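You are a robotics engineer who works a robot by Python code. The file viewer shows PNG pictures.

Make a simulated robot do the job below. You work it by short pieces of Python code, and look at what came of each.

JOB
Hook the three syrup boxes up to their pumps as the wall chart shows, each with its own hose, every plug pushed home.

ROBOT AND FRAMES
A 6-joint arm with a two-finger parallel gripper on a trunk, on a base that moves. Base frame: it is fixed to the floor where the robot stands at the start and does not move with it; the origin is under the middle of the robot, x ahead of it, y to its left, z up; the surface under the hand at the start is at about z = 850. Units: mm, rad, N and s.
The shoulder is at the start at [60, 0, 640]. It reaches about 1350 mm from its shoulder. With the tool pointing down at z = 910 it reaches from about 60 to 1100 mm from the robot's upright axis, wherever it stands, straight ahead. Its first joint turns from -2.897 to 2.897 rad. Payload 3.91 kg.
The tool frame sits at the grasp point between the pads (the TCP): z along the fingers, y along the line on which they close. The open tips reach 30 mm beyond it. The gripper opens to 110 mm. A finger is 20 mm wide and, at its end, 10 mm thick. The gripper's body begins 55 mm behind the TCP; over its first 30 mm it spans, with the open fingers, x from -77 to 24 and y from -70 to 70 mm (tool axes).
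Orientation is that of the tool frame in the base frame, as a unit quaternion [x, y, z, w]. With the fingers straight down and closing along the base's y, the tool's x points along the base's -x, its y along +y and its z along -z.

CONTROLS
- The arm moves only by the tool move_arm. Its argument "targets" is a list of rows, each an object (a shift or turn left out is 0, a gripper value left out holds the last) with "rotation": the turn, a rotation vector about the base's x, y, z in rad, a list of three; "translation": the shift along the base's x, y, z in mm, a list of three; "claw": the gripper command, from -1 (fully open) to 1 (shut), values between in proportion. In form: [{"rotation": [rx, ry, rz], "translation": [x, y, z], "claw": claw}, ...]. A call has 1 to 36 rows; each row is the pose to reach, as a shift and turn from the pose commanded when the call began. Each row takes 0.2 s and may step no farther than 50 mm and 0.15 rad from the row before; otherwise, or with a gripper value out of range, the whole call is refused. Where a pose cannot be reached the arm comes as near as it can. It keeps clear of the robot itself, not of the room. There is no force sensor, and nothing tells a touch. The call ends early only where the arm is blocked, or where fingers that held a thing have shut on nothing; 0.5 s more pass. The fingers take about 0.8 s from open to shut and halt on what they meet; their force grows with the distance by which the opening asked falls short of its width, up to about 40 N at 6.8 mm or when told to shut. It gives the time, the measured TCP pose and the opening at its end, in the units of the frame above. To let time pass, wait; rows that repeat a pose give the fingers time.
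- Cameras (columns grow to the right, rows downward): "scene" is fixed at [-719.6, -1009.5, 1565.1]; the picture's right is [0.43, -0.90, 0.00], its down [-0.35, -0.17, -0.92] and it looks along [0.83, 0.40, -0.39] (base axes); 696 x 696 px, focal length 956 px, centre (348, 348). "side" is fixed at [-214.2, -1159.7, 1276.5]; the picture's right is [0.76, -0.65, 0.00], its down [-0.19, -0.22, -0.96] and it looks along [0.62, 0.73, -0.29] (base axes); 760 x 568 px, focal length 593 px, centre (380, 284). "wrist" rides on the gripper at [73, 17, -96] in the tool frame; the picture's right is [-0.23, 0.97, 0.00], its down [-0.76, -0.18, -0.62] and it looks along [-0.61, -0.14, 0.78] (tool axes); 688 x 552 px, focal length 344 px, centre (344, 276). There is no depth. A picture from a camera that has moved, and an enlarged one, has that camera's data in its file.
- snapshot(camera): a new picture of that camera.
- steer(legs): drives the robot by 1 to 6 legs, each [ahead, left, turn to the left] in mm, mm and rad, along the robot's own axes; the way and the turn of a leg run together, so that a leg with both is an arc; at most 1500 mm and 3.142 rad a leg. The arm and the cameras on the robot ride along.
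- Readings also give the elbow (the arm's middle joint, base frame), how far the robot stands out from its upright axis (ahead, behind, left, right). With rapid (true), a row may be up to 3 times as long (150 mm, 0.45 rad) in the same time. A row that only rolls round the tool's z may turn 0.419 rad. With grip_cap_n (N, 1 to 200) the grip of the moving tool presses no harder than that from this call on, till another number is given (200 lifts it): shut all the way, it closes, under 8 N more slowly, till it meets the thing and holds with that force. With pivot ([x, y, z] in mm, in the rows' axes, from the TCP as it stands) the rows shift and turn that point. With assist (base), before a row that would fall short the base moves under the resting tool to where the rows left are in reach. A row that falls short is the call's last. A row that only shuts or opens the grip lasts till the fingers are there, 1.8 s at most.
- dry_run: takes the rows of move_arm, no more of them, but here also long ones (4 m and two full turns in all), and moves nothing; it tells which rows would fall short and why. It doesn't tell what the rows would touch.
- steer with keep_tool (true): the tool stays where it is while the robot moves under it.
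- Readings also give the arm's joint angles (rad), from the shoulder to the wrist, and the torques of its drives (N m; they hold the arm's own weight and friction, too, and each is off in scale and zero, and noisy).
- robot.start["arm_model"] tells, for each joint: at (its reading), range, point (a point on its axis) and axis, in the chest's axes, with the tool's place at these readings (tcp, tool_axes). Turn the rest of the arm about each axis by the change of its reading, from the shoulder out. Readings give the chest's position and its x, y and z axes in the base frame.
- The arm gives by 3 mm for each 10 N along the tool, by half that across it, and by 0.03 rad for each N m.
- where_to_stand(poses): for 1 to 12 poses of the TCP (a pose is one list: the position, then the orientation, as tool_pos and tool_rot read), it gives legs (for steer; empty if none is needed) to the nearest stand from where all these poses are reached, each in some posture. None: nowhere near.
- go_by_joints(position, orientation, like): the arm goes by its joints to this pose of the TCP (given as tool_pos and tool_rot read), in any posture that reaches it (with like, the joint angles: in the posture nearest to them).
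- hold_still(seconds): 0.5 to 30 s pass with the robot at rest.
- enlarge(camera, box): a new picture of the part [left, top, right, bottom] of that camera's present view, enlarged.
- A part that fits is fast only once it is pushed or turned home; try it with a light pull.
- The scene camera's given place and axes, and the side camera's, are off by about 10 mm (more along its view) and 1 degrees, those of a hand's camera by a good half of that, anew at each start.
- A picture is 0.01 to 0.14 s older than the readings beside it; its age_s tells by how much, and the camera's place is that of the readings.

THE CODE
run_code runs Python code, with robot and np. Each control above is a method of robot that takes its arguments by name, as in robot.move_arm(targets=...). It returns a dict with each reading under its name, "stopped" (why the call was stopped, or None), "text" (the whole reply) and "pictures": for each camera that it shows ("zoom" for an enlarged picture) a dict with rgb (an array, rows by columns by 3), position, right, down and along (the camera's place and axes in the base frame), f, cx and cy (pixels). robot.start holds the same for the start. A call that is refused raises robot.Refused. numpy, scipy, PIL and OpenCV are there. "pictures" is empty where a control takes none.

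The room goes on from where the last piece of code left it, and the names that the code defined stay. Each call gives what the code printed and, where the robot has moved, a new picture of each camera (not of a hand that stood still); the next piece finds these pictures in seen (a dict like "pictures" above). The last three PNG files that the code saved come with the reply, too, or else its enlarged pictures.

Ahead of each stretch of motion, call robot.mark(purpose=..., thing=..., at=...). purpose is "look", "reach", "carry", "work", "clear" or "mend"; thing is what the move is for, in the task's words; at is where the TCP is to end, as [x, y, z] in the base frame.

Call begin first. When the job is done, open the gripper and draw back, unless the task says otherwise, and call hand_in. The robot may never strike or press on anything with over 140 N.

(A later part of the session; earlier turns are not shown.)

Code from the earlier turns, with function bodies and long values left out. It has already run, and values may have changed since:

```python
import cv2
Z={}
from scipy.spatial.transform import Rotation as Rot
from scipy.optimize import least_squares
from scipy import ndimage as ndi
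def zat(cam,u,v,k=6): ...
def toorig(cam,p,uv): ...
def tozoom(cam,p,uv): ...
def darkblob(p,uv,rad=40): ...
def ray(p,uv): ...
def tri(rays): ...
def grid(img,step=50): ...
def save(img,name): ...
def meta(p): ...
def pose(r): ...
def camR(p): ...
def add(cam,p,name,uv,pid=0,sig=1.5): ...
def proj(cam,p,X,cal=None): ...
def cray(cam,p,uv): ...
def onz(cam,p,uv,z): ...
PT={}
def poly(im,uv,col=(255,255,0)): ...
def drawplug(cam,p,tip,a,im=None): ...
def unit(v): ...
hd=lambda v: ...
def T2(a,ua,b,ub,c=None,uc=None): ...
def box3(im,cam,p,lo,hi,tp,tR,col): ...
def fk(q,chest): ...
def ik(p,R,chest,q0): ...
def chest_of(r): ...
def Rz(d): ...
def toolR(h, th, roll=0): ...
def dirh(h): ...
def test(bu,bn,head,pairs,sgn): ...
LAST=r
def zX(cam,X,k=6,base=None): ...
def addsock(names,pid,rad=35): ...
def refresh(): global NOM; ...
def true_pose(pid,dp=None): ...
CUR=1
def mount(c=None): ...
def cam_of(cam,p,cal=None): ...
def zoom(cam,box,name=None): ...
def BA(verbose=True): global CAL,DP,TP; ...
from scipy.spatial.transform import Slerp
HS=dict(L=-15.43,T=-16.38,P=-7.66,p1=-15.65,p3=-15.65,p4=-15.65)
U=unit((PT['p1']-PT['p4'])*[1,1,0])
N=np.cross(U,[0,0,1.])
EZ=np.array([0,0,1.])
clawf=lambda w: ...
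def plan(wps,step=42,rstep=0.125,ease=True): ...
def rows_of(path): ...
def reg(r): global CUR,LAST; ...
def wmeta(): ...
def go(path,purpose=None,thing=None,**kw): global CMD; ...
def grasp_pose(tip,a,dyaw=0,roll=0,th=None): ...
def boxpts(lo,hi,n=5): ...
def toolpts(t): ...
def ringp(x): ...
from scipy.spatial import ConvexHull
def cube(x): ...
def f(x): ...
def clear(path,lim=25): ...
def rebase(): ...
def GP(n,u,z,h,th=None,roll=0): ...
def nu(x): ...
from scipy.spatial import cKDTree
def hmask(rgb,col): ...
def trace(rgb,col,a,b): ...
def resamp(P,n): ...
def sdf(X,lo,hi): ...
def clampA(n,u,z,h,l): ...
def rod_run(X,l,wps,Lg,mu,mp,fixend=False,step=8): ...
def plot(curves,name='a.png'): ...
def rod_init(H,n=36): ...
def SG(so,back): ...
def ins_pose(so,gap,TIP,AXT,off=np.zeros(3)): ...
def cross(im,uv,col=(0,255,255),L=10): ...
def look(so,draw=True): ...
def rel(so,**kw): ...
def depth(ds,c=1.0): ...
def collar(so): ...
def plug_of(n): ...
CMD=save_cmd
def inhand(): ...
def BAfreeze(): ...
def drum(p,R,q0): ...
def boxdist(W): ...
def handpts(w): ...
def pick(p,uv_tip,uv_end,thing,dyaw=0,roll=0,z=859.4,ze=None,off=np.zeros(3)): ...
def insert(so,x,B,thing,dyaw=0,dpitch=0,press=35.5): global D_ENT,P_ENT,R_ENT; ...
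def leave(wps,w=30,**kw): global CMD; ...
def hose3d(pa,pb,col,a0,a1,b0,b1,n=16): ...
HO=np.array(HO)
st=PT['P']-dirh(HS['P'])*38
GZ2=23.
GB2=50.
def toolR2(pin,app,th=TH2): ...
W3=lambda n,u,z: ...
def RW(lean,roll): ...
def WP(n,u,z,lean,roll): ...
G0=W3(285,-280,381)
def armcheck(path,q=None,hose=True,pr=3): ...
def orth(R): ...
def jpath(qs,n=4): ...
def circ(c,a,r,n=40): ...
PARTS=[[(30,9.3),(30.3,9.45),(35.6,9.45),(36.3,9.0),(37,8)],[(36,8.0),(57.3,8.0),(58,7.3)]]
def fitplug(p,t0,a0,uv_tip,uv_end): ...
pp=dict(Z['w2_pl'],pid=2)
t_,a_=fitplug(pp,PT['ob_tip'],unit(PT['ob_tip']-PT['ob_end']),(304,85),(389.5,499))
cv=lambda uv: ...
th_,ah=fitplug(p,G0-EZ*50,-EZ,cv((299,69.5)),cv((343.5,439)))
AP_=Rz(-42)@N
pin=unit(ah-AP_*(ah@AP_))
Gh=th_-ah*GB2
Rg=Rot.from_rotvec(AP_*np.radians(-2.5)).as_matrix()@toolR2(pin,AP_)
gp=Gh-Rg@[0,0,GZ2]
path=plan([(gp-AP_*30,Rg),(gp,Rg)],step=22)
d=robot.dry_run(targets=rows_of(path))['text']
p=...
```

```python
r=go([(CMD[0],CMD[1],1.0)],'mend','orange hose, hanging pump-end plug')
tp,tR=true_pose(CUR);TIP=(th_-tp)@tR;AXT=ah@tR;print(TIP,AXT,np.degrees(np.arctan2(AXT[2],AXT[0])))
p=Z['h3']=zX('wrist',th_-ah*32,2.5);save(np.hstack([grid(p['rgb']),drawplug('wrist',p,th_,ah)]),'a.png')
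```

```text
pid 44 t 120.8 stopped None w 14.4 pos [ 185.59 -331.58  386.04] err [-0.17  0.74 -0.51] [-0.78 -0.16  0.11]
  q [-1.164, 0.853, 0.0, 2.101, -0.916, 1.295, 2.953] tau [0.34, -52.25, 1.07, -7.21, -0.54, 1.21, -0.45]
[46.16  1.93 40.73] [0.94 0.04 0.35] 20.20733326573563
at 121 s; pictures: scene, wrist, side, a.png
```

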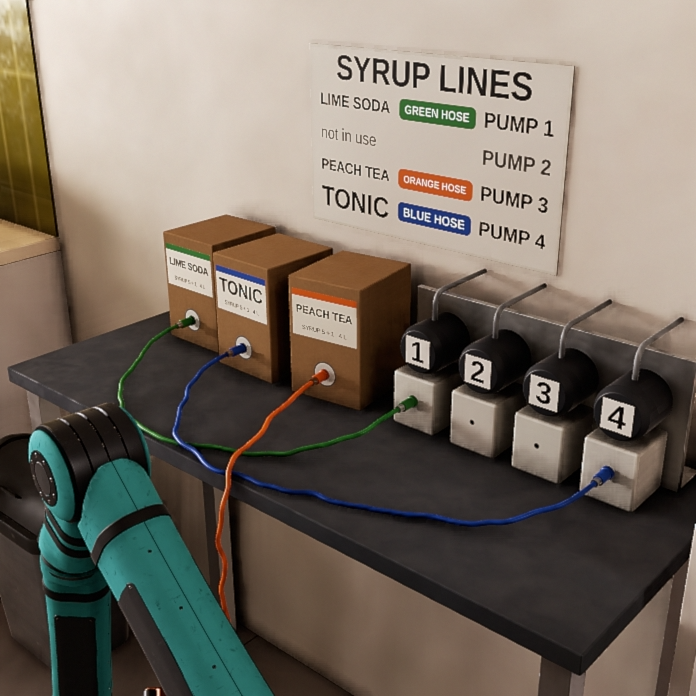

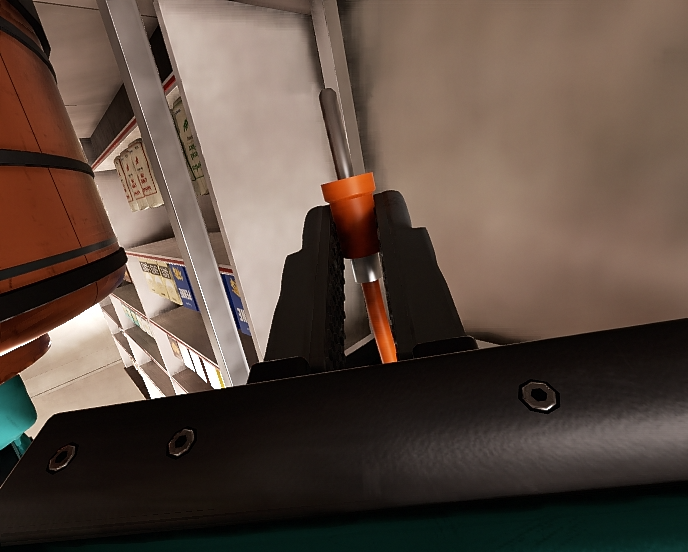

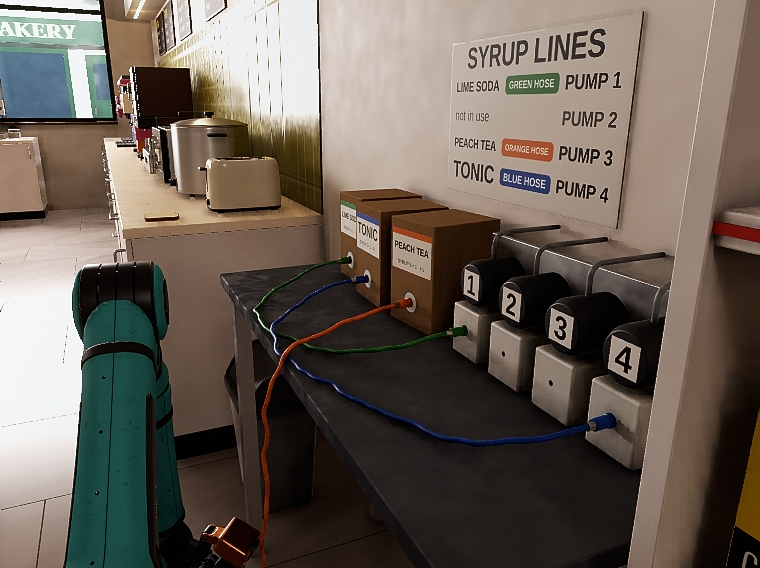

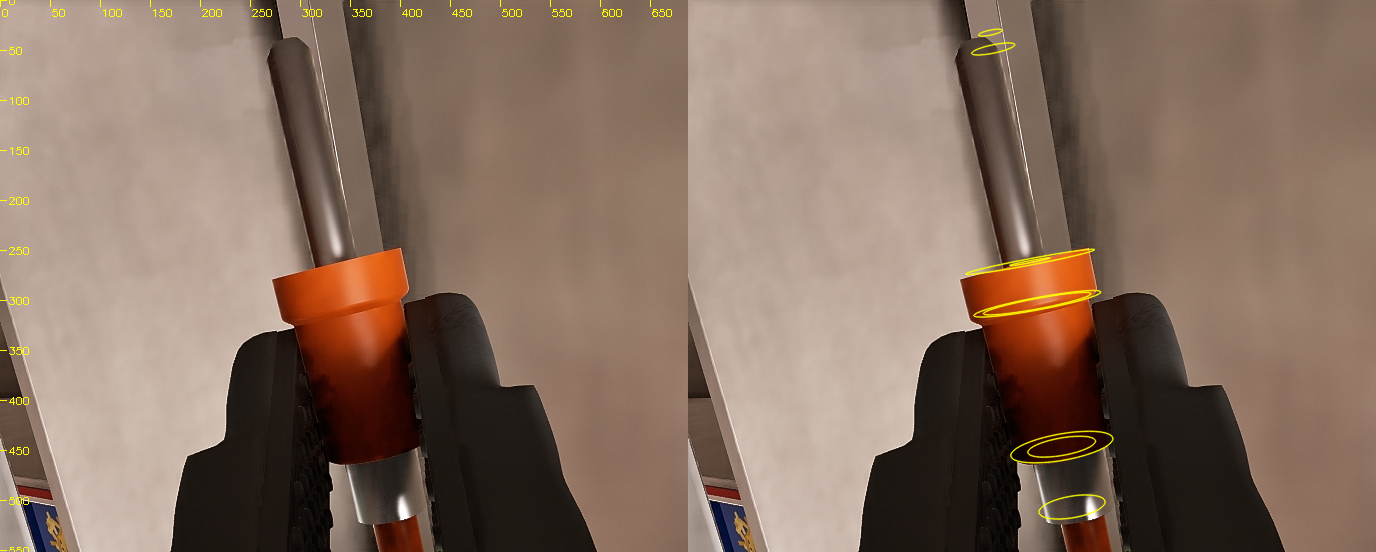

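```python
TIP=np.array([45.8,0,40.8]);AXT=toolR(0,20.7)[0];GT=TIP-AXT*49
def GP2(n,u,z,R): return W3(n,u,z)-R@GT,R
Rtop=toolR(-100,20.7);sl=Slerp([0,1],Rot.from_matrix([CMD[1],Rtop]))
def ins_pose(so,gap,TIP,AXT,off=np.zeros(3)):
    d=dirh(HS[so]);R=toolR(HS[so],np.degrees(np.arctan2(AXT[2],AXT[0])));R=Rot.from_rotvec(np.cross(R@AXT,d)).as_matrix()@R
    return PT[so]+off-d*gap-R@TIP,R
wps=[GP2(255,-375,450,sl(.25).as_matrix()),GP2(225,-470,680,sl(.7).as_matrix()),GP2(250,-520,925,Rtop),GP2(420,-565,955,toolR(-55,20.7)),ins_pose('p3',10,TIP,AXT)]
path=plan(wps,step=42,rstep=.13);print(len(path));armcheck(path,pr=2)
M3=np.array([N,U,EZ]);print(clear(path[-10:]))
_clampA=clampA
full=[tuple(CMD)]+path;PP=np.array([p for p,R,c in full]);RR=Slerp(np.arange(len(full)),Rot.from_matrix([R for p,R,c in full]))
def pose_at(k): k=min(max(k,0),len(full)-1);return np.array([np.interp(k,np.arange(len(full)),PP[:,j]) for j in range(3)]),RR(k).as_matrix()
def clampA(k,_,__,___,l):
    p,R=pose_at(k/40);e=M3@(p+R@(TIP-68*AXT));a_=M3@R@AXT;return np.array([e+a_*l/2,e-a_*l/2])
Hh,L=resamp(np.vstack([CMD[0]+CMD[1]@(TIP-68*AXT),HO[::-1],st])@M3.T,36);l=L/35;dP=M3@dirh(HS['P'])
X=np.vstack([clampA(0,0,0,0,l),(Hh[1:-2]+Hh[2:-1])/2,M3@st-dP*l/2,M3@st+dP*l/2]);print(L)
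for mod in[(110,.2,0),(140,.4,0)]:
    Y,hist=rod_run(X,l,[(0,0,0,0),(40*len(path),0,0,0)],*mod,fixend=True);out=[]
    for j in range(0,len(hist),10):
        p,R=pose_at(j/(len(hist)-1)*len(path));hp=handpts(14);H=(p+np.vstack([hp[k] for k in('rail','orange','cam','neck')])@R.T)@M3.T
        out.append(int(cKDTree(resamp(hist[j],200)[0]).query(H)[0].min()))
    print(out)
    plot([h+[0,0,0] for h in hist[::24]]+[Y],'a.png')
im=np.full((700,1400,3),255,np.uint8)
for j,h in enumerate(hist[::15]+[Y]):
    col=(int(20*j)%255,0,255-int(20*j)%255);poly(im,np.c_[50-h[:,1],1020-h[:,2]],col);poly(im,np.c_[700+h[:,0],1020-h[:,2]],col)
cv2.rectangle(im,(1045,170),(1400,200),(0,0,0));cv2.rectangle(im,(0,170),(700,200),(0,0,0));save(im,'b.png')
```

```text
35
0 [ 265. -281.  393.] [-1.17  0.83  2.14 -0.94  1.26  2.91] dq 0.04 {'up': 189, 'fore': 176, 'hand': 293} hose 2 base 223 upper 330 0.0
2 [ 252. -320.  418.] [-1.19  0.73  2.28 -1.01  1.16  2.76] dq 0.08 {'up': 202, 'fore': 190, 'hand': 273} hose 3 base 174 upper 325 0.0
4 [ 242. -353.  449.] [-1.2   0.61  2.4  -1.06  1.06  2.58] dq 0.1 {'up': 210, 'fore': 200, 'hand': 241} hose 5 base 133 upper 313 0.0
6 [ 234. -380.  484.] [-1.19  0.48  2.49 -1.09  0.98  2.35] dq 0.12 {'up': 214, 'fore': 203, 'hand': 208} hose 17 base 104 upper 285 0.0
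8 [ 228. -403.  526.] [-1.17  0.32  2.55 -1.05  0.9   2.04] dq 0.16 {'up': 218, 'fore': 200, 'hand': 174} hose 29 base 83 upper 254 0.0
10 [ 223. -423.  573.] [-1.14  0.15  2.59 -0.94  0.86  1.65] dq 0.21 {'up': 222, 'fore': 192, 'hand': 140} hose 45 base 106 upper 236 0.0
12 [ 219. -442.  626.] [-1.1  -0.02  2.59 -0.76  0.88  1.18] dq 0.24 {'up': 227, 'fore': 174, 'hand': 110} hose 60 base 109 upper 203 0.0
14 [ 217. -459.  682.] [-1.03 -0.17  2.55 -0.57  0.96  0.71] dq 0.23 {'up': 234, 'fore': 155, 'hand': 88} hose 74 base 167 upper 192 0.0
16 [ 218. -476.  753.] [-0.96 -0.29  2.47 -0.4   1.12  0.26] dq 0.22 {'up': 242, 'fore': 153, 'hand': 76} hose 96 base 237 upper 208 0.0
18 [ 227. -490.  847.] [-0.87 -0.37  2.33 -0.29  1.35 -0.14] dq 0.19 {'up': 250, 'fore': 191, 'hand': 79} hose 127 base 332 upper 250 0.0
20 [ 240. -504.  925.] [-0.78 -0.38  2.2  -0.23  1.56 -0.48] dq 0.16 {'up': 254, 'fore': 240, 'hand': 96} hose 166 base 412 upper 286 0.0
22 [ 260. -518.  954.] [-0.72 -0.38  2.15 -0.25  1.63 -0.77] dq 0.14 {'up': 256, 'fore': 256, 'hand': 99} hose 188 base 441 upper 294 0.0
24 [ 305. -534.  966.] [-0.62 -0.38  2.12 -0.32  1.56 -1.1 ] dq 0.17 {'up': 259, 'fore': 261, 'hand': 88} hose 204 base 454 upper 317 0.0
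26 [ 364. -549.  975.] [-0.49 -0.36  2.09 -0.36  1.44 -1.44] dq 0.17 {'up': 261, 'fore': 262, 'hand': 92} hose 221 base 463 upper 343 0.0
28 [ 421. -561.  977.] [-0.37 -0.33  2.07 -0.35  1.31 -1.78] dq 0.17 {'up': 260, 'fore': 263, 'hand': 94} hose 244 base 465 upper 351 0.0
30 [ 474. -571.  967.] [-0.26 -0.28  2.05 -0.31  1.17 -2.11] dq 0.17 {'up': 257, 'fore': 252, 'hand': 84} hose 268 base 454 upper 346 0.0
32 [ 528. -579.  944.] [-0.16 -0.22  2.04 -0.23  1.02 -2.46] dq 0.17 {'up': 251, 'fore': 230, 'hand': 61} hose 297 base 432 upper 345 0.0
34 [ 568. -584.  922.] [-0.09 -0.16  2.03 -0.15  0.93 -2.72] dq 0.08 {'up': 243, 'fore': 208, 'hand': 39} hose 318 base 410 upper 354 0.0
{}
727.9112405694946
[6, 2, 10, 24, 36, 45, 52, 56, 58, 61, 62, 62, 61, 61, 61, 60, 54, 45]
[9, 0, 2, 4, 18, 30, 40, 47, 53, 55, 56, 56, 55, 54, 54, 54, 53, 41]
at 121 s; pictures: a.png, b.png
```

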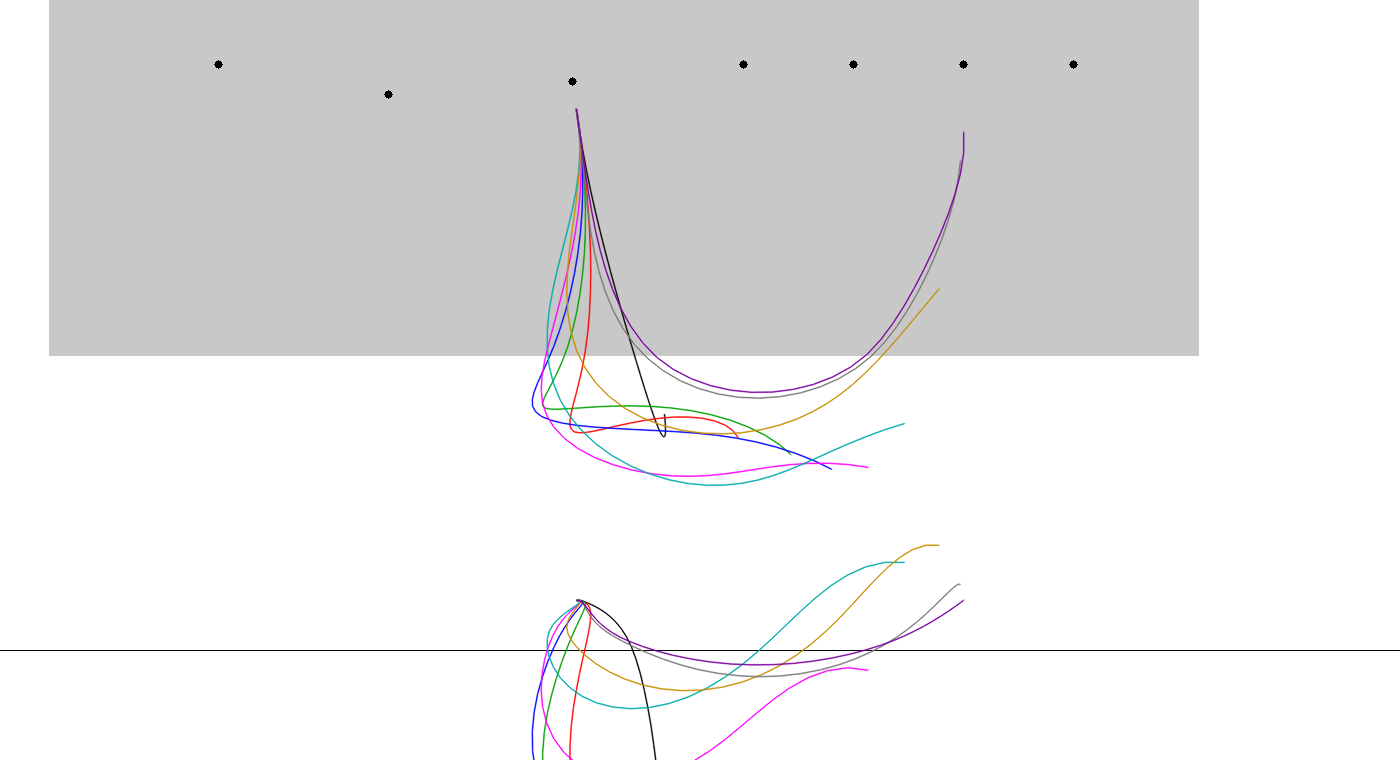

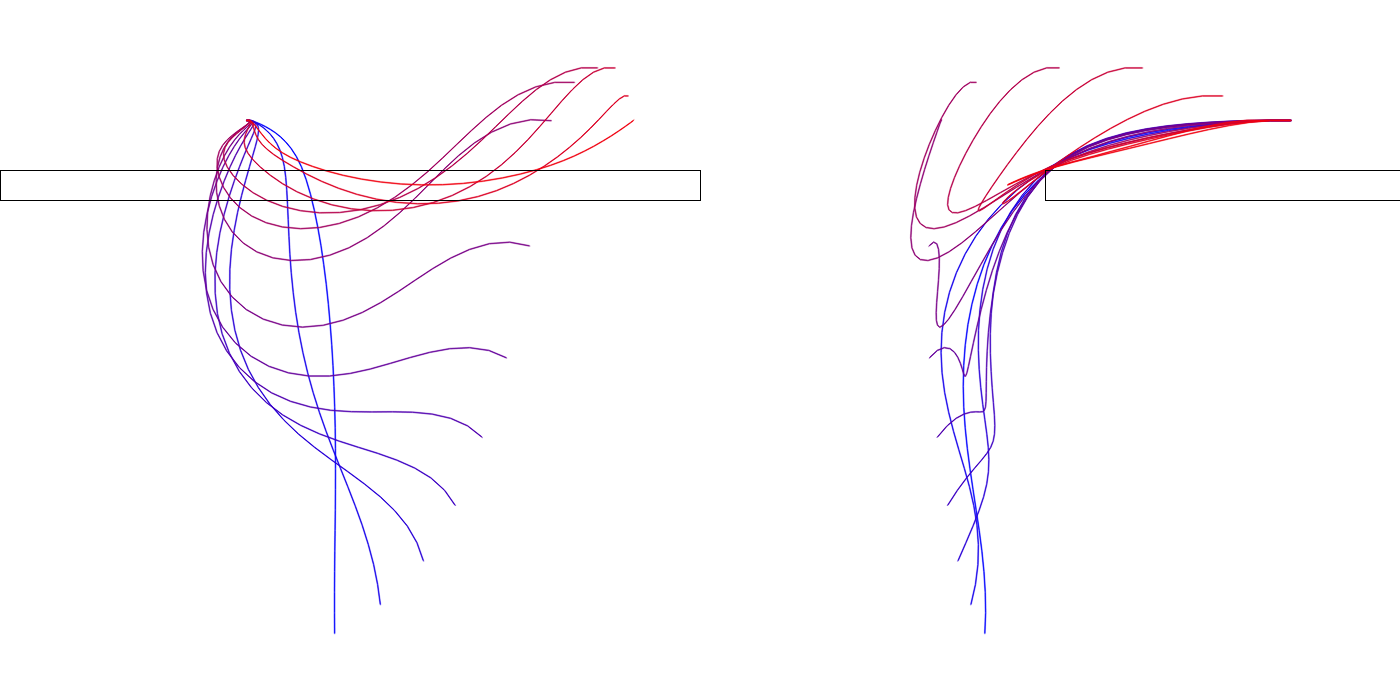

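```python
wps=[GP2(262,-345,440,sl(.3).as_matrix()),GP2(238,-405,680,sl(.75).as_matrix()),GP2(255,-490,925,Rtop),GP2(420,-560,955,toolR(-55,20.7)),ins_pose('p3',10,TIP,AXT)]
path=plan(wps,step=42,rstep=.13);print(len(path));armcheck(path,pr=3)
K=24
d=robot.dry_run(targets=rows_of(path[:K]))['text'];print(d)
if 'every row' in d:
    r=go(path[:K],'mend','orange hose, pump-end plug')
    tp,tR=true_pose(CUR);t=tp+tR@TIP;ax=tR@AXT
    p=Z['w']=zX('wrist',t-ax*32,2.5);save(np.hstack([grid(p['rgb']),drawplug('wrist',p,t,ax)]),'a.png')
    p=Z['sd']=zX('side',t-ax*32);save(np.hstack([grid(p['rgb']),drawplug('side',p,t,ax)]),'b.png')
```

```text
36
0 [ 266. -276.  389.] [-1.17  0.83  2.13 -0.94  1.26  2.91] dq 0.04 {'up': 188, 'fore': 175, 'hand': 295} hose 4 base 228 upper 333 0.0
3 [ 254. -309.  416.] [-1.19  0.72  2.28 -1.04  1.12  2.66] dq 0.09 {'up': 202, 'fore': 190, 'hand': 269} hose 1 base 180 upper 343 0.0
6 [ 245. -337.  456.] [-1.18  0.56  2.4  -1.1   0.97  2.34] dq 0.12 {'up': 209, 'fore': 193, 'hand': 229} hose 1 base 147 upper 323 0.0
9 [ 239. -357.  514.] [-1.15  0.37  2.47 -1.04  0.86  1.87] dq 0.18 {'up': 213, 'fore': 185, 'hand': 181} hose 3 base 119 upper 293 0.0
12 [ 234. -374.  594.] [-1.09  0.14  2.49 -0.79  0.83  1.22] dq 0.23 {'up': 220, 'fore': 162, 'hand': 125} hose 2 base 152 upper 262 0.0
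15 [ 231. -395.  684.] [-1.02 -0.06  2.43 -0.49  0.96  0.52] dq 0.22 {'up': 229, 'fore': 130, 'hand': 80} hose 20 base 168 upper 242 0.0
18 [ 234. -426.  800.] [-0.93 -0.22  2.32 -0.31  1.23 -0.01] dq 0.17 {'up': 239, 'fore': 154, 'hand': 65} hose 61 base 285 upper 263 0.0
21 [ 247. -466.  923.] [-0.81 -0.31  2.15 -0.22  1.55 -0.46] dq 0.14 {'up': 248, 'fore': 235, 'hand': 89} hose 137 base 410 upper 302 0.0
24 [ 279. -503.  960.] [-0.71 -0.35  2.11 -0.28  1.6  -0.89] dq 0.16 {'up': 254, 'fore': 258, 'hand': 92} hose 180 base 448 upper 314 0.0
27 [ 363. -539.  974.] [-0.51 -0.35  2.09 -0.36  1.45 -1.42] dq 0.18 {'up': 259, 'fore': 261, 'hand': 92} hose 213 base 462 upper 345 0.0
30 [ 446. -563.  974.] [-0.32 -0.31  2.06 -0.34  1.24 -1.93] dq 0.17 {'up': 258, 'fore': 260, 'hand': 91} hose 253 base 462 upper 350 0.0
33 [ 528. -579.  944.] [-0.16 -0.22  2.04 -0.23  1.03 -2.45] dq 0.18 {'up': 251, 'fore': 230, 'hand': 61} hose 297 base 432 upper 345 0.0
35 [ 568. -584.  922.] [-0.09 -0.16  2.03 -0.15  0.93 -2.72] dq 0.08 {'up': 243, 'fore': 208, 'hand': 39} hose 318 base 410 upper 354 0.0
every row is in reach
pid 45 t 126.1 stopped None w 14.4 pos [ 119.36 -542.68  952.23] err [-0.31  0.55 -0.66] [-6.03 -0.83 -5.73]
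  q [-0.759, -0.326, 0.0, 2.11, -0.243, 1.632, -0.709] tau [0.22, -7.9, 1.28, -23.62, -0.5, 0.15, -0.32]
at 126 s; pictures: scene, wrist, side, a.png, b.png
```

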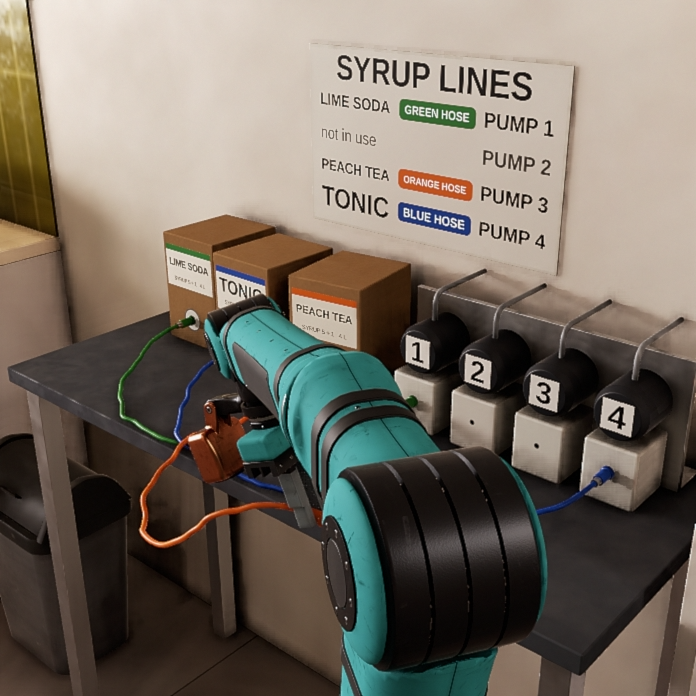

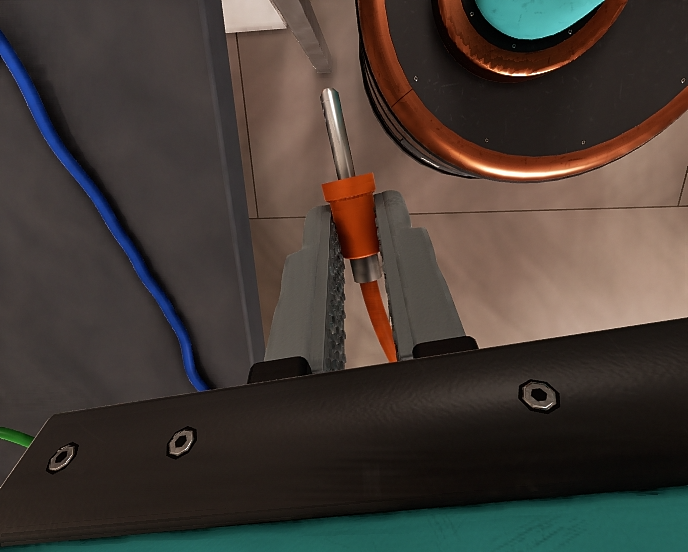

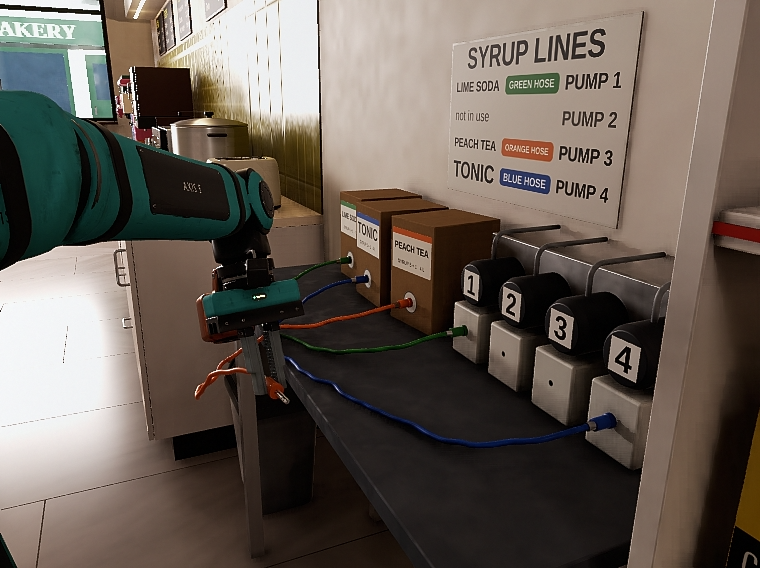

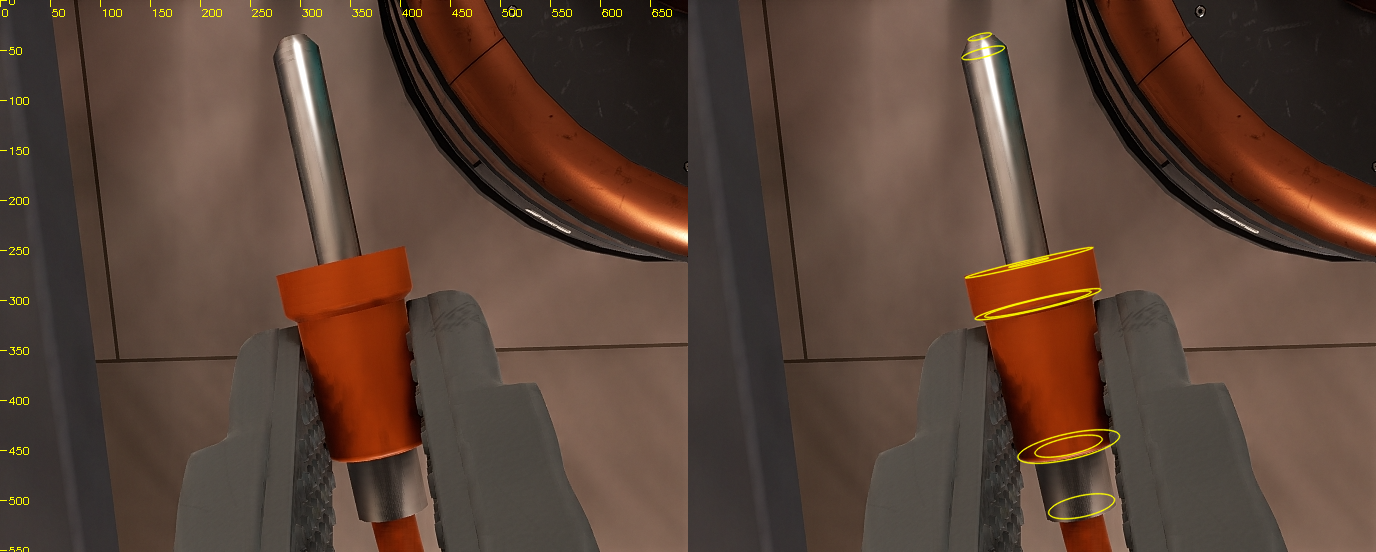

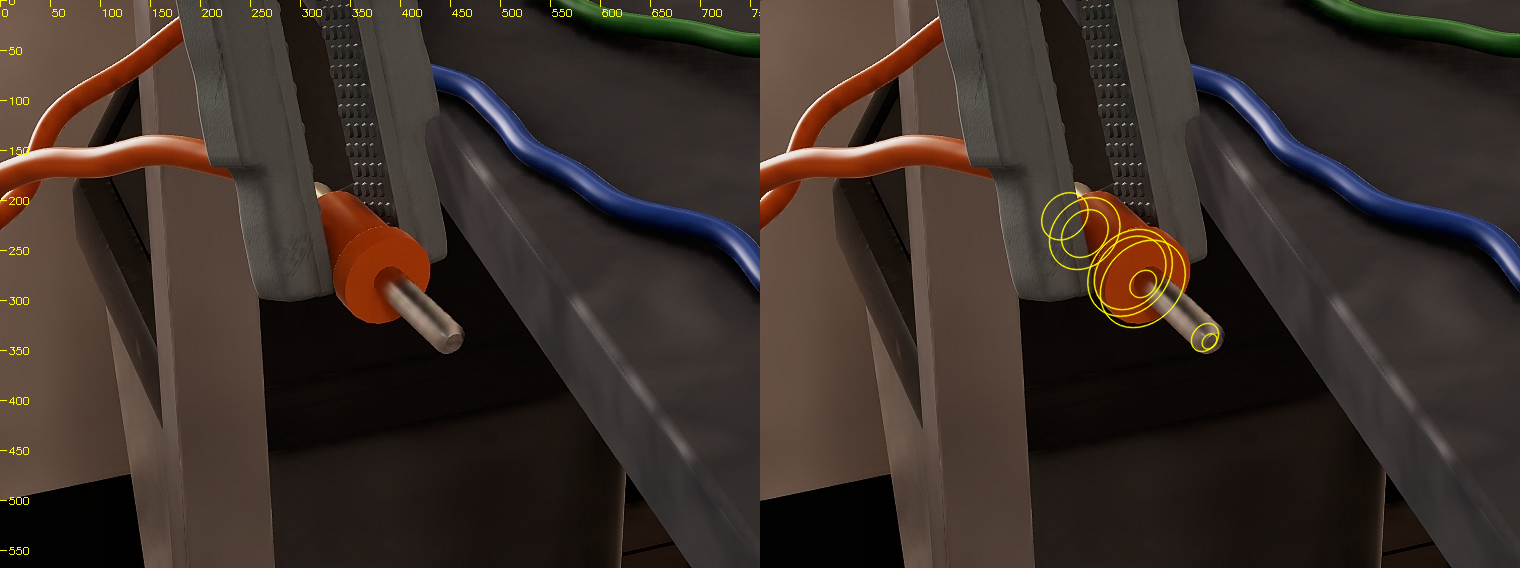

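```python
AXT=toolR(0,21.6)[0];TIP=np.array([46.0,0.1,41.0])
path=plan([GP2(420,-560,950,toolR(-55,21.6)),ins_pose('p3',7,TIP,AXT)]);print(len(path),clear(path),clear([(*ins_pose('p3',-32,TIP,AXT),1.0)]))
r=go(path,'carry','orange hose, pump-end plug');look('p3')
```

```text
13 {} {('rail', 'p3'): (24.2, 0), ('cam', 'p3'): (18.7, 0), ('f1', 'p3'): (5.5, 0), ('f2', 'p3'): (5.5, 0)}
pid 46 t 129.4 stopped None w 14.4 pos [ 392.72 -715.54  919.29] err [ 0.46  0.34 -1.62] [ 6.15 -3.82 -4.59]
  q [-0.103, -0.162, 0.0, 2.039, -0.166, 0.913, -2.688] tau [0.86, -17.45, 1.5, -23.52, -0.41, -0.53, -0.42]
model tip rel socket (along,left,up) [-6.6   0.33 -1.5 ]
at 129 s; pictures: scene, wrist, side, a.png, b.png
```

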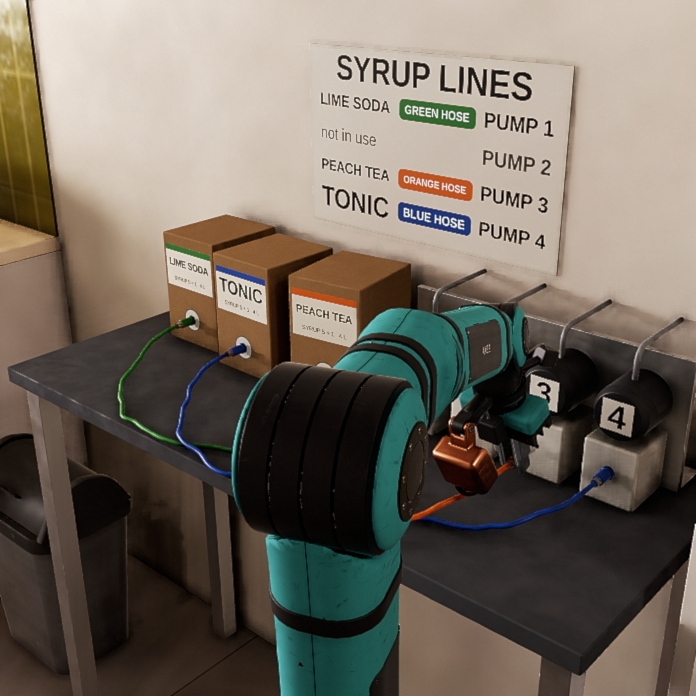

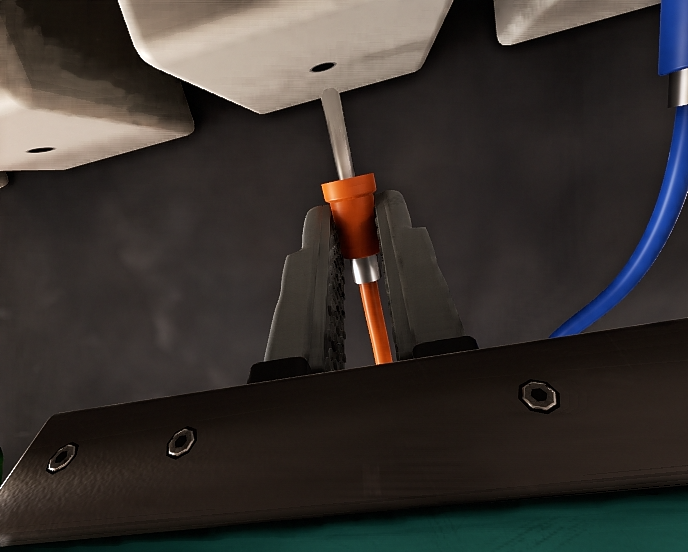

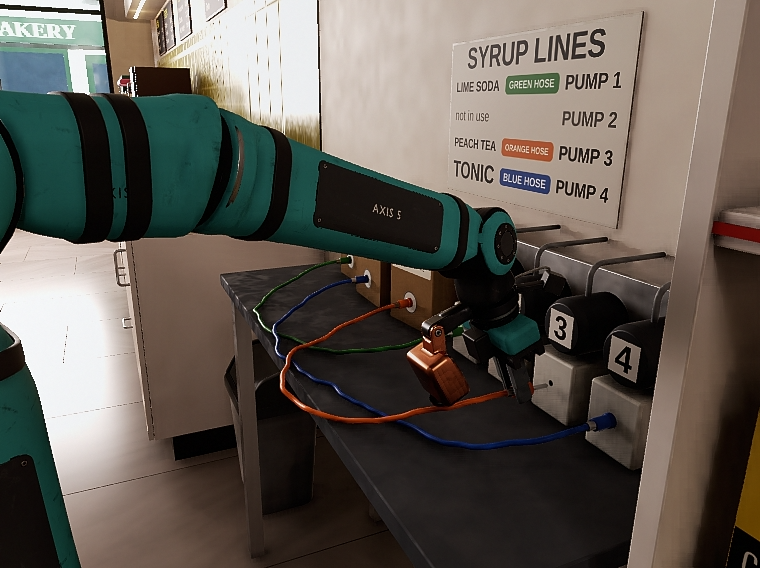

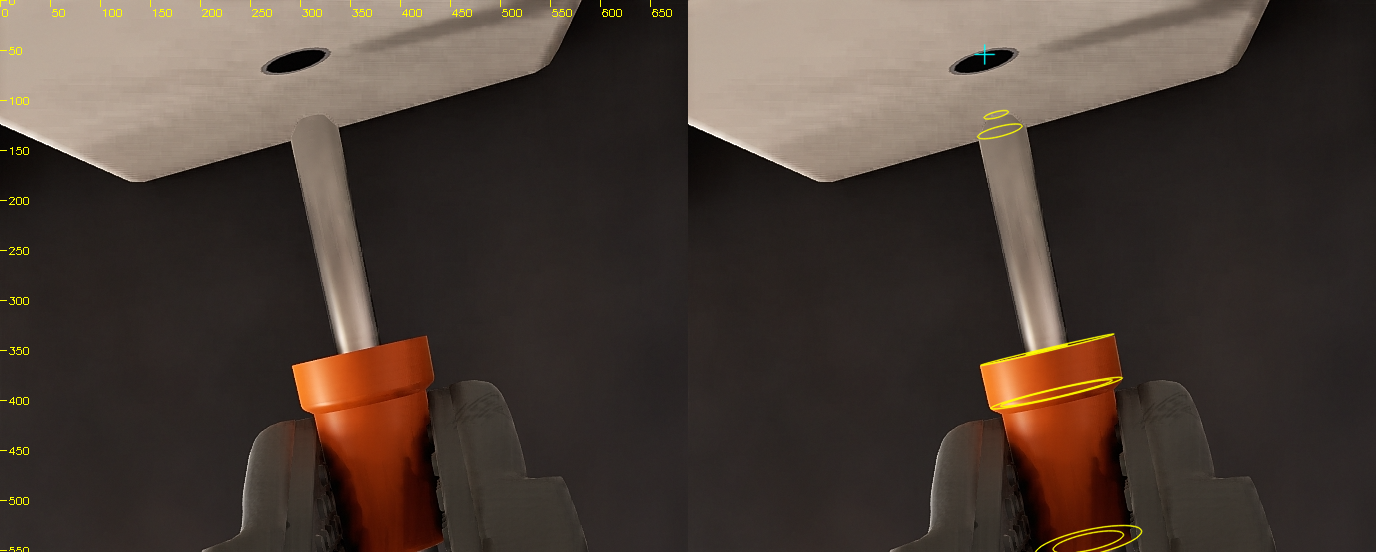

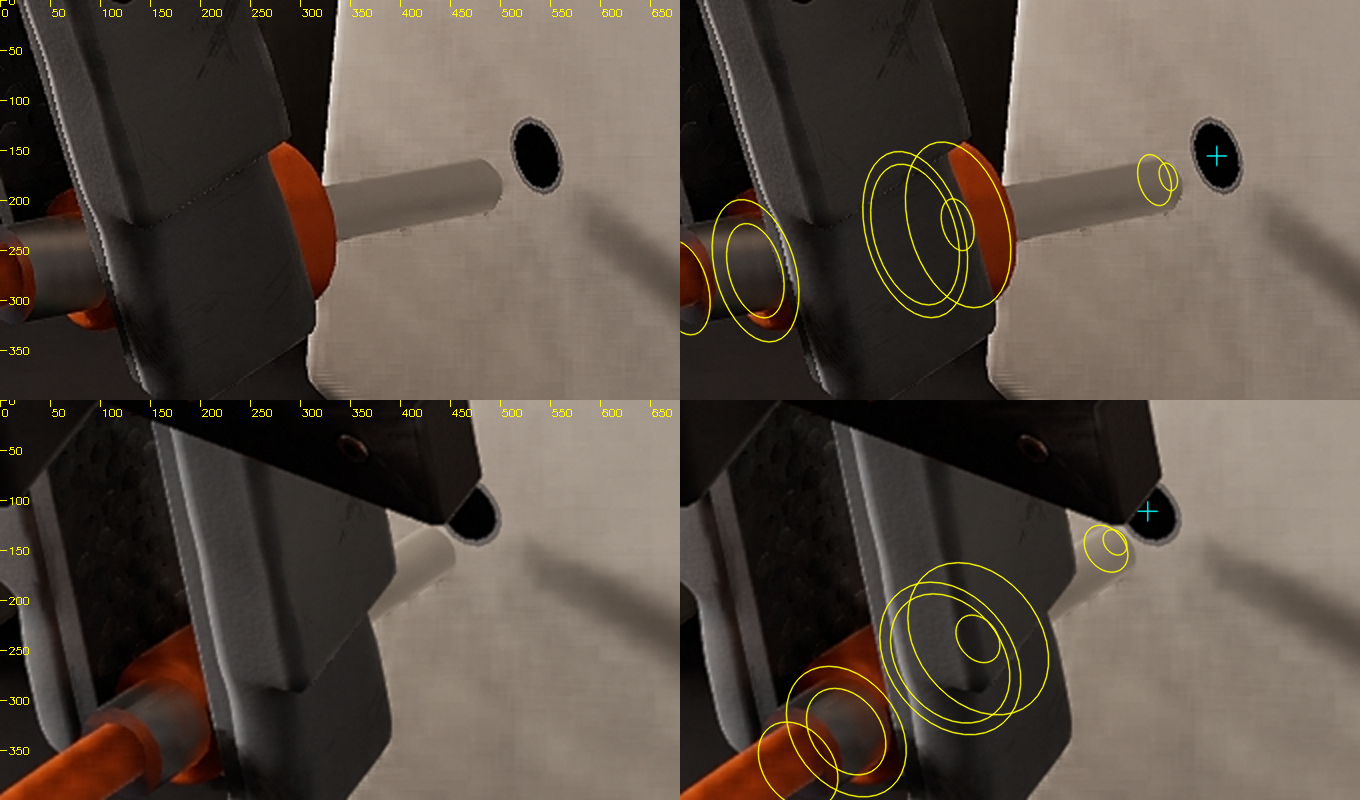

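```python
x,B=rel('p3',wrist=(311.5,118),side=(492.5,182.5))
TIP=np.array([45.7,0.4,41.7]);AXT=toolR(0,23.1)[0]
insert('p3',x,B,'orange hose plug into pump 3',dyaw=0.5,dpitch=-1.4,press=36)
```

```text
tip rel (along,left,up) [-6.26 -0.18 -2.05] res [-0.35  0.67  0.72 -0.03] {'wrist': array([295.84,  61.41]), 'side': array([536.81, 155.94])}
pid 47 t 130.7 stopped None w 14.4 pos [ 408.25 -719.87  920.23] err [-0.05  0.83 -1.31] [ 4.87  2.04 -4.14]
  q [-0.093, -0.141, 0.0, 2.021, -0.169, 0.89, -2.705] tau [1.74, -18.9, 1.3, -26.31, -0.61, -1.07, -0.42]
depth 10.375375316632702
pid 48 t 131.7 stopped None w 14.4 pos [ 427.69 -725.57  920.75] err [-4.69  1.85 -0.79] [ 5.27  6.77 -5.41]
  q [-0.079, -0.106, 0.0, 1.988, -0.161, 0.892, -2.723] tau [4.48, -16.39, 1.2, -32.76, -1.56, -4.38, -0.37]
depth 30.63166038756669
pid 49 t 132.5 stopped None w 14.4 pos [ 427.53 -725.27  920.34] err [ 3.54 -0.19 -1.19] [ 4.18 -1.53 -6.51]
  q [-0.08, -0.113, 0.0, 1.995, -0.166, 0.881, -2.717] tau [0.0, -21.71, 1.39, -24.37, -0.26, 0.2, -0.43]
depth 30.405655376939414
model tip rel socket (along,left,up) [30.01  0.36  0.11]
at 132 s; pictures: scene, wrist, side, a.png, b.png, c.png
```

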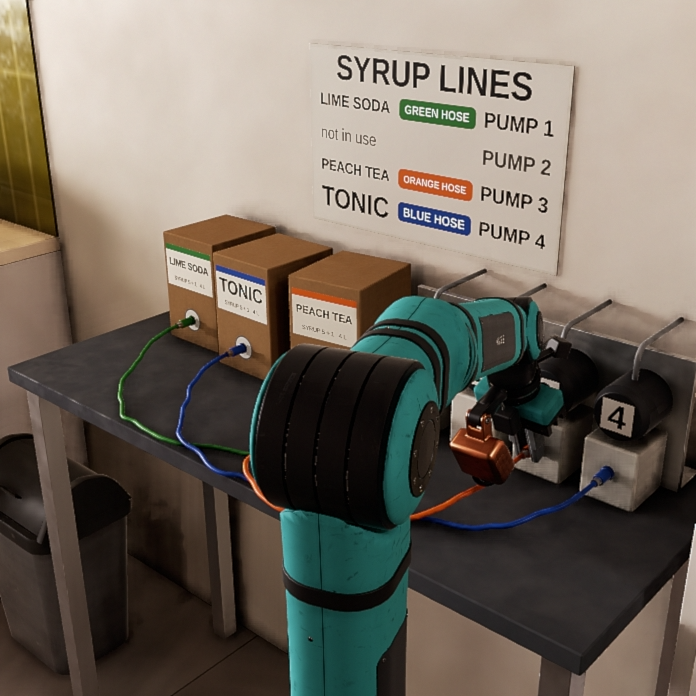

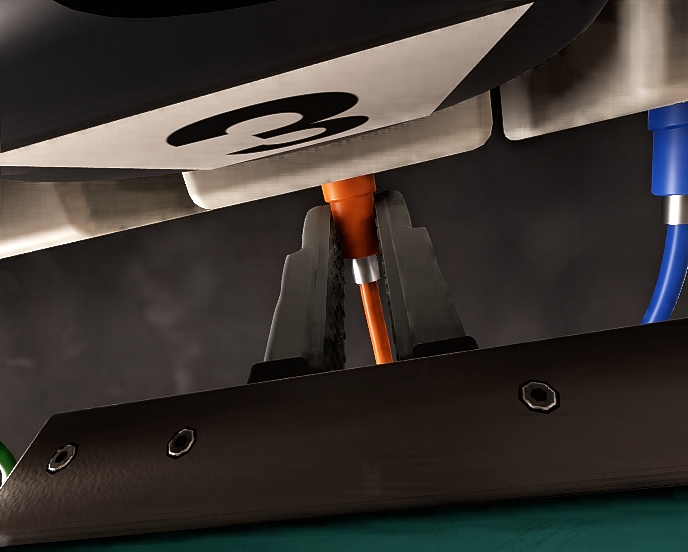

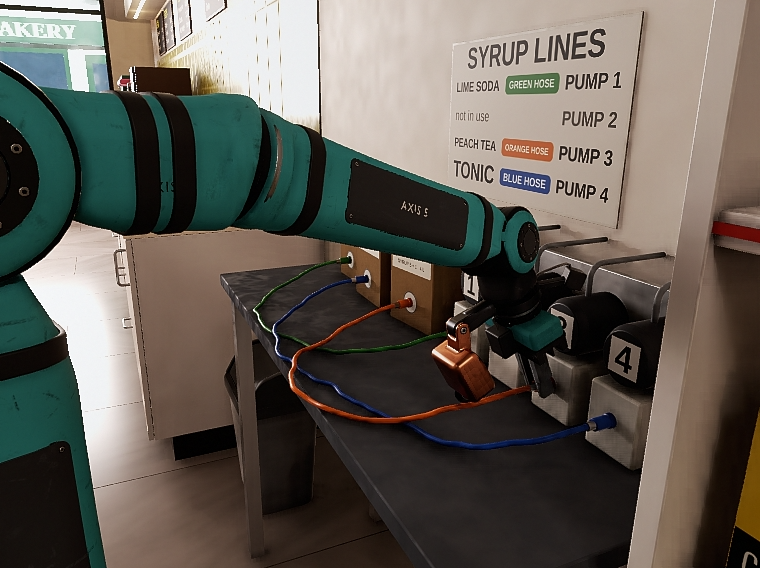

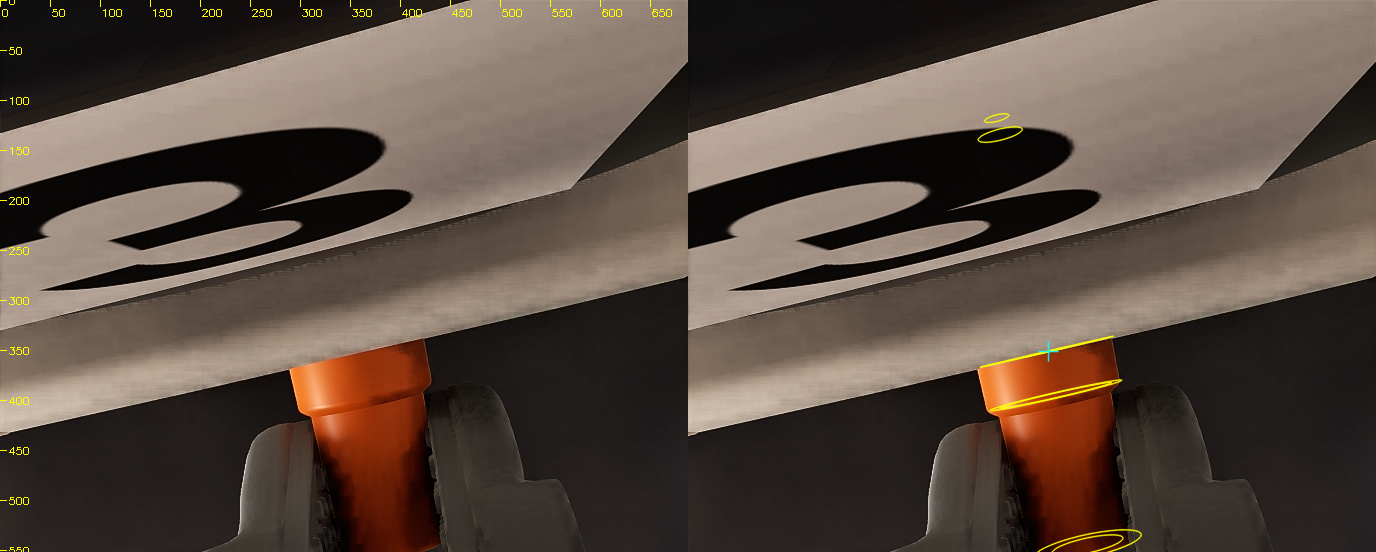

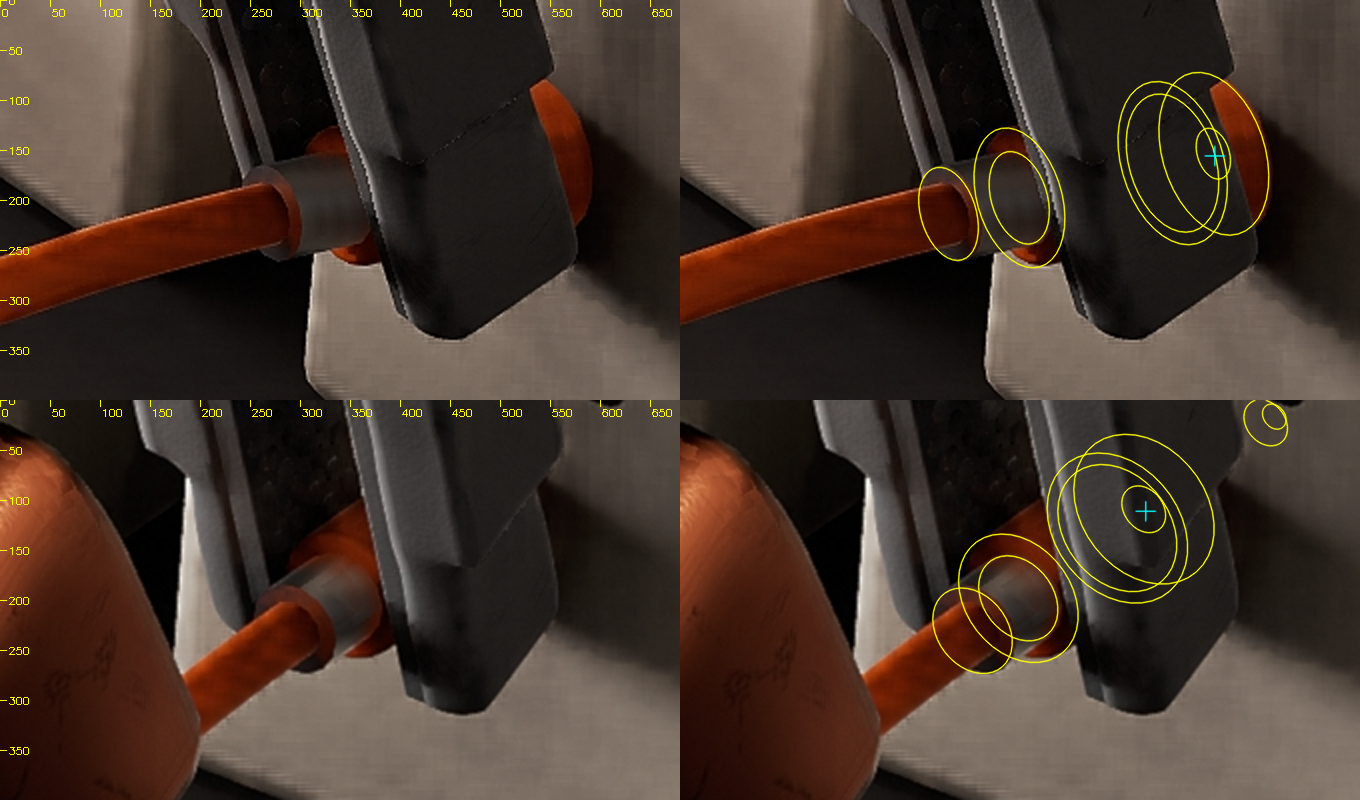

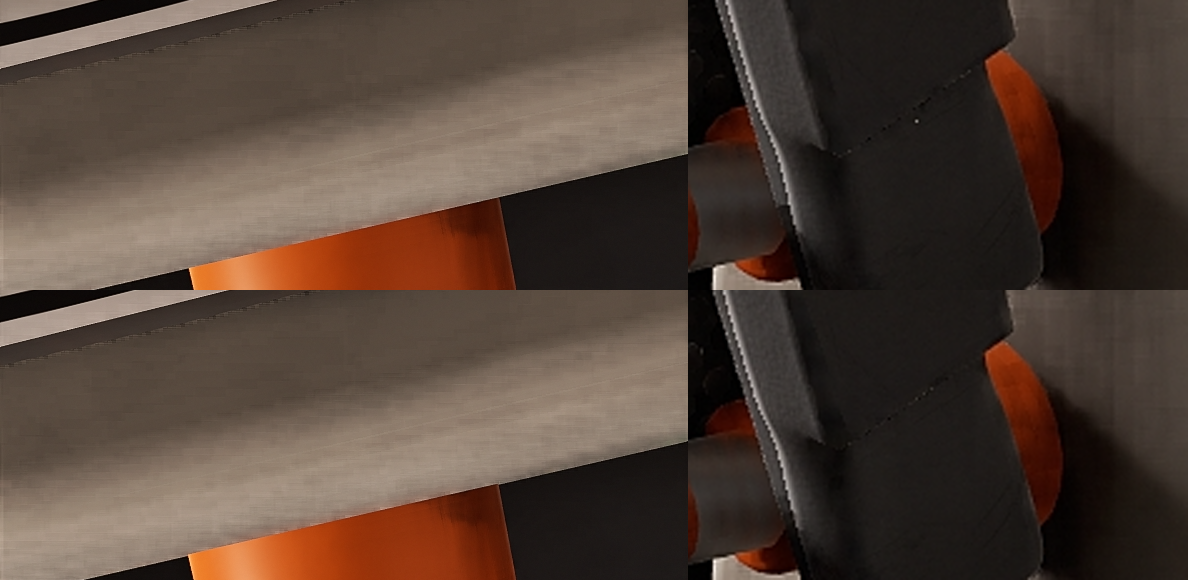

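```python
p0,R0=CMD[0].copy(),CMD[1].copy()
path=leave([(p0-N*22+EZ*38,R0,clawf(45)),(p0-N*120+EZ*190,R0,-1.0)],w=32)
print(len(path),clear(path))
r=go(path,'clear','orange hose, pump-end plug')
tiles=[]
for so in['L','T','P','p1','p3','p4']:
    p=zX('side',PT[so]);d=dirh(HS[so]);c=proj('side',p,PT[so]-d*15).astype(int);q=dict(p);l_,t_=c[0]-115,c[1]-90
    q['rgb']=cv2.resize(p['rgb'][t_:t_+180,l_:l_+230],None,fx=2,fy=2,interpolation=cv2.INTER_CUBIC);q['f']=p['f']*2;q['cx']=(p['cx']-l_)*2;q['cy']=(p['cy']-t_)*2
    tiles.append((q['rgb'],drawplug('side',q,PT[so]+d*30,d)))
for k,nm in((0,'a.png'),(1,'b.png')): save(np.vstack([np.hstack([t[k] for t in tiles[:3]]),np.hstack([t[k] for t in tiles[3:]])]),nm)
```

```text
8 {('cam', 'p3'): (20.2, 0), ('f1', 'p3'): (10.7, 0), ('f2', 'p3'): (11.0, 0)}
pid 50 t 135.0 stopped None w 109.4 pos [ 309.63 -691.91 1110.48] err [ 1.18  0.81 -1.05] [ 3.21 -3.29 -4.5 ]
  q [-0.185, -0.318, 0.0, 1.82, -0.176, 1.272, -2.676] tau [-0.03, -8.89, 0.93, -24.26, -0.47, -0.43, -0.37]
at 135 s; pictures: scene, wrist, side, a.png, b.png
```

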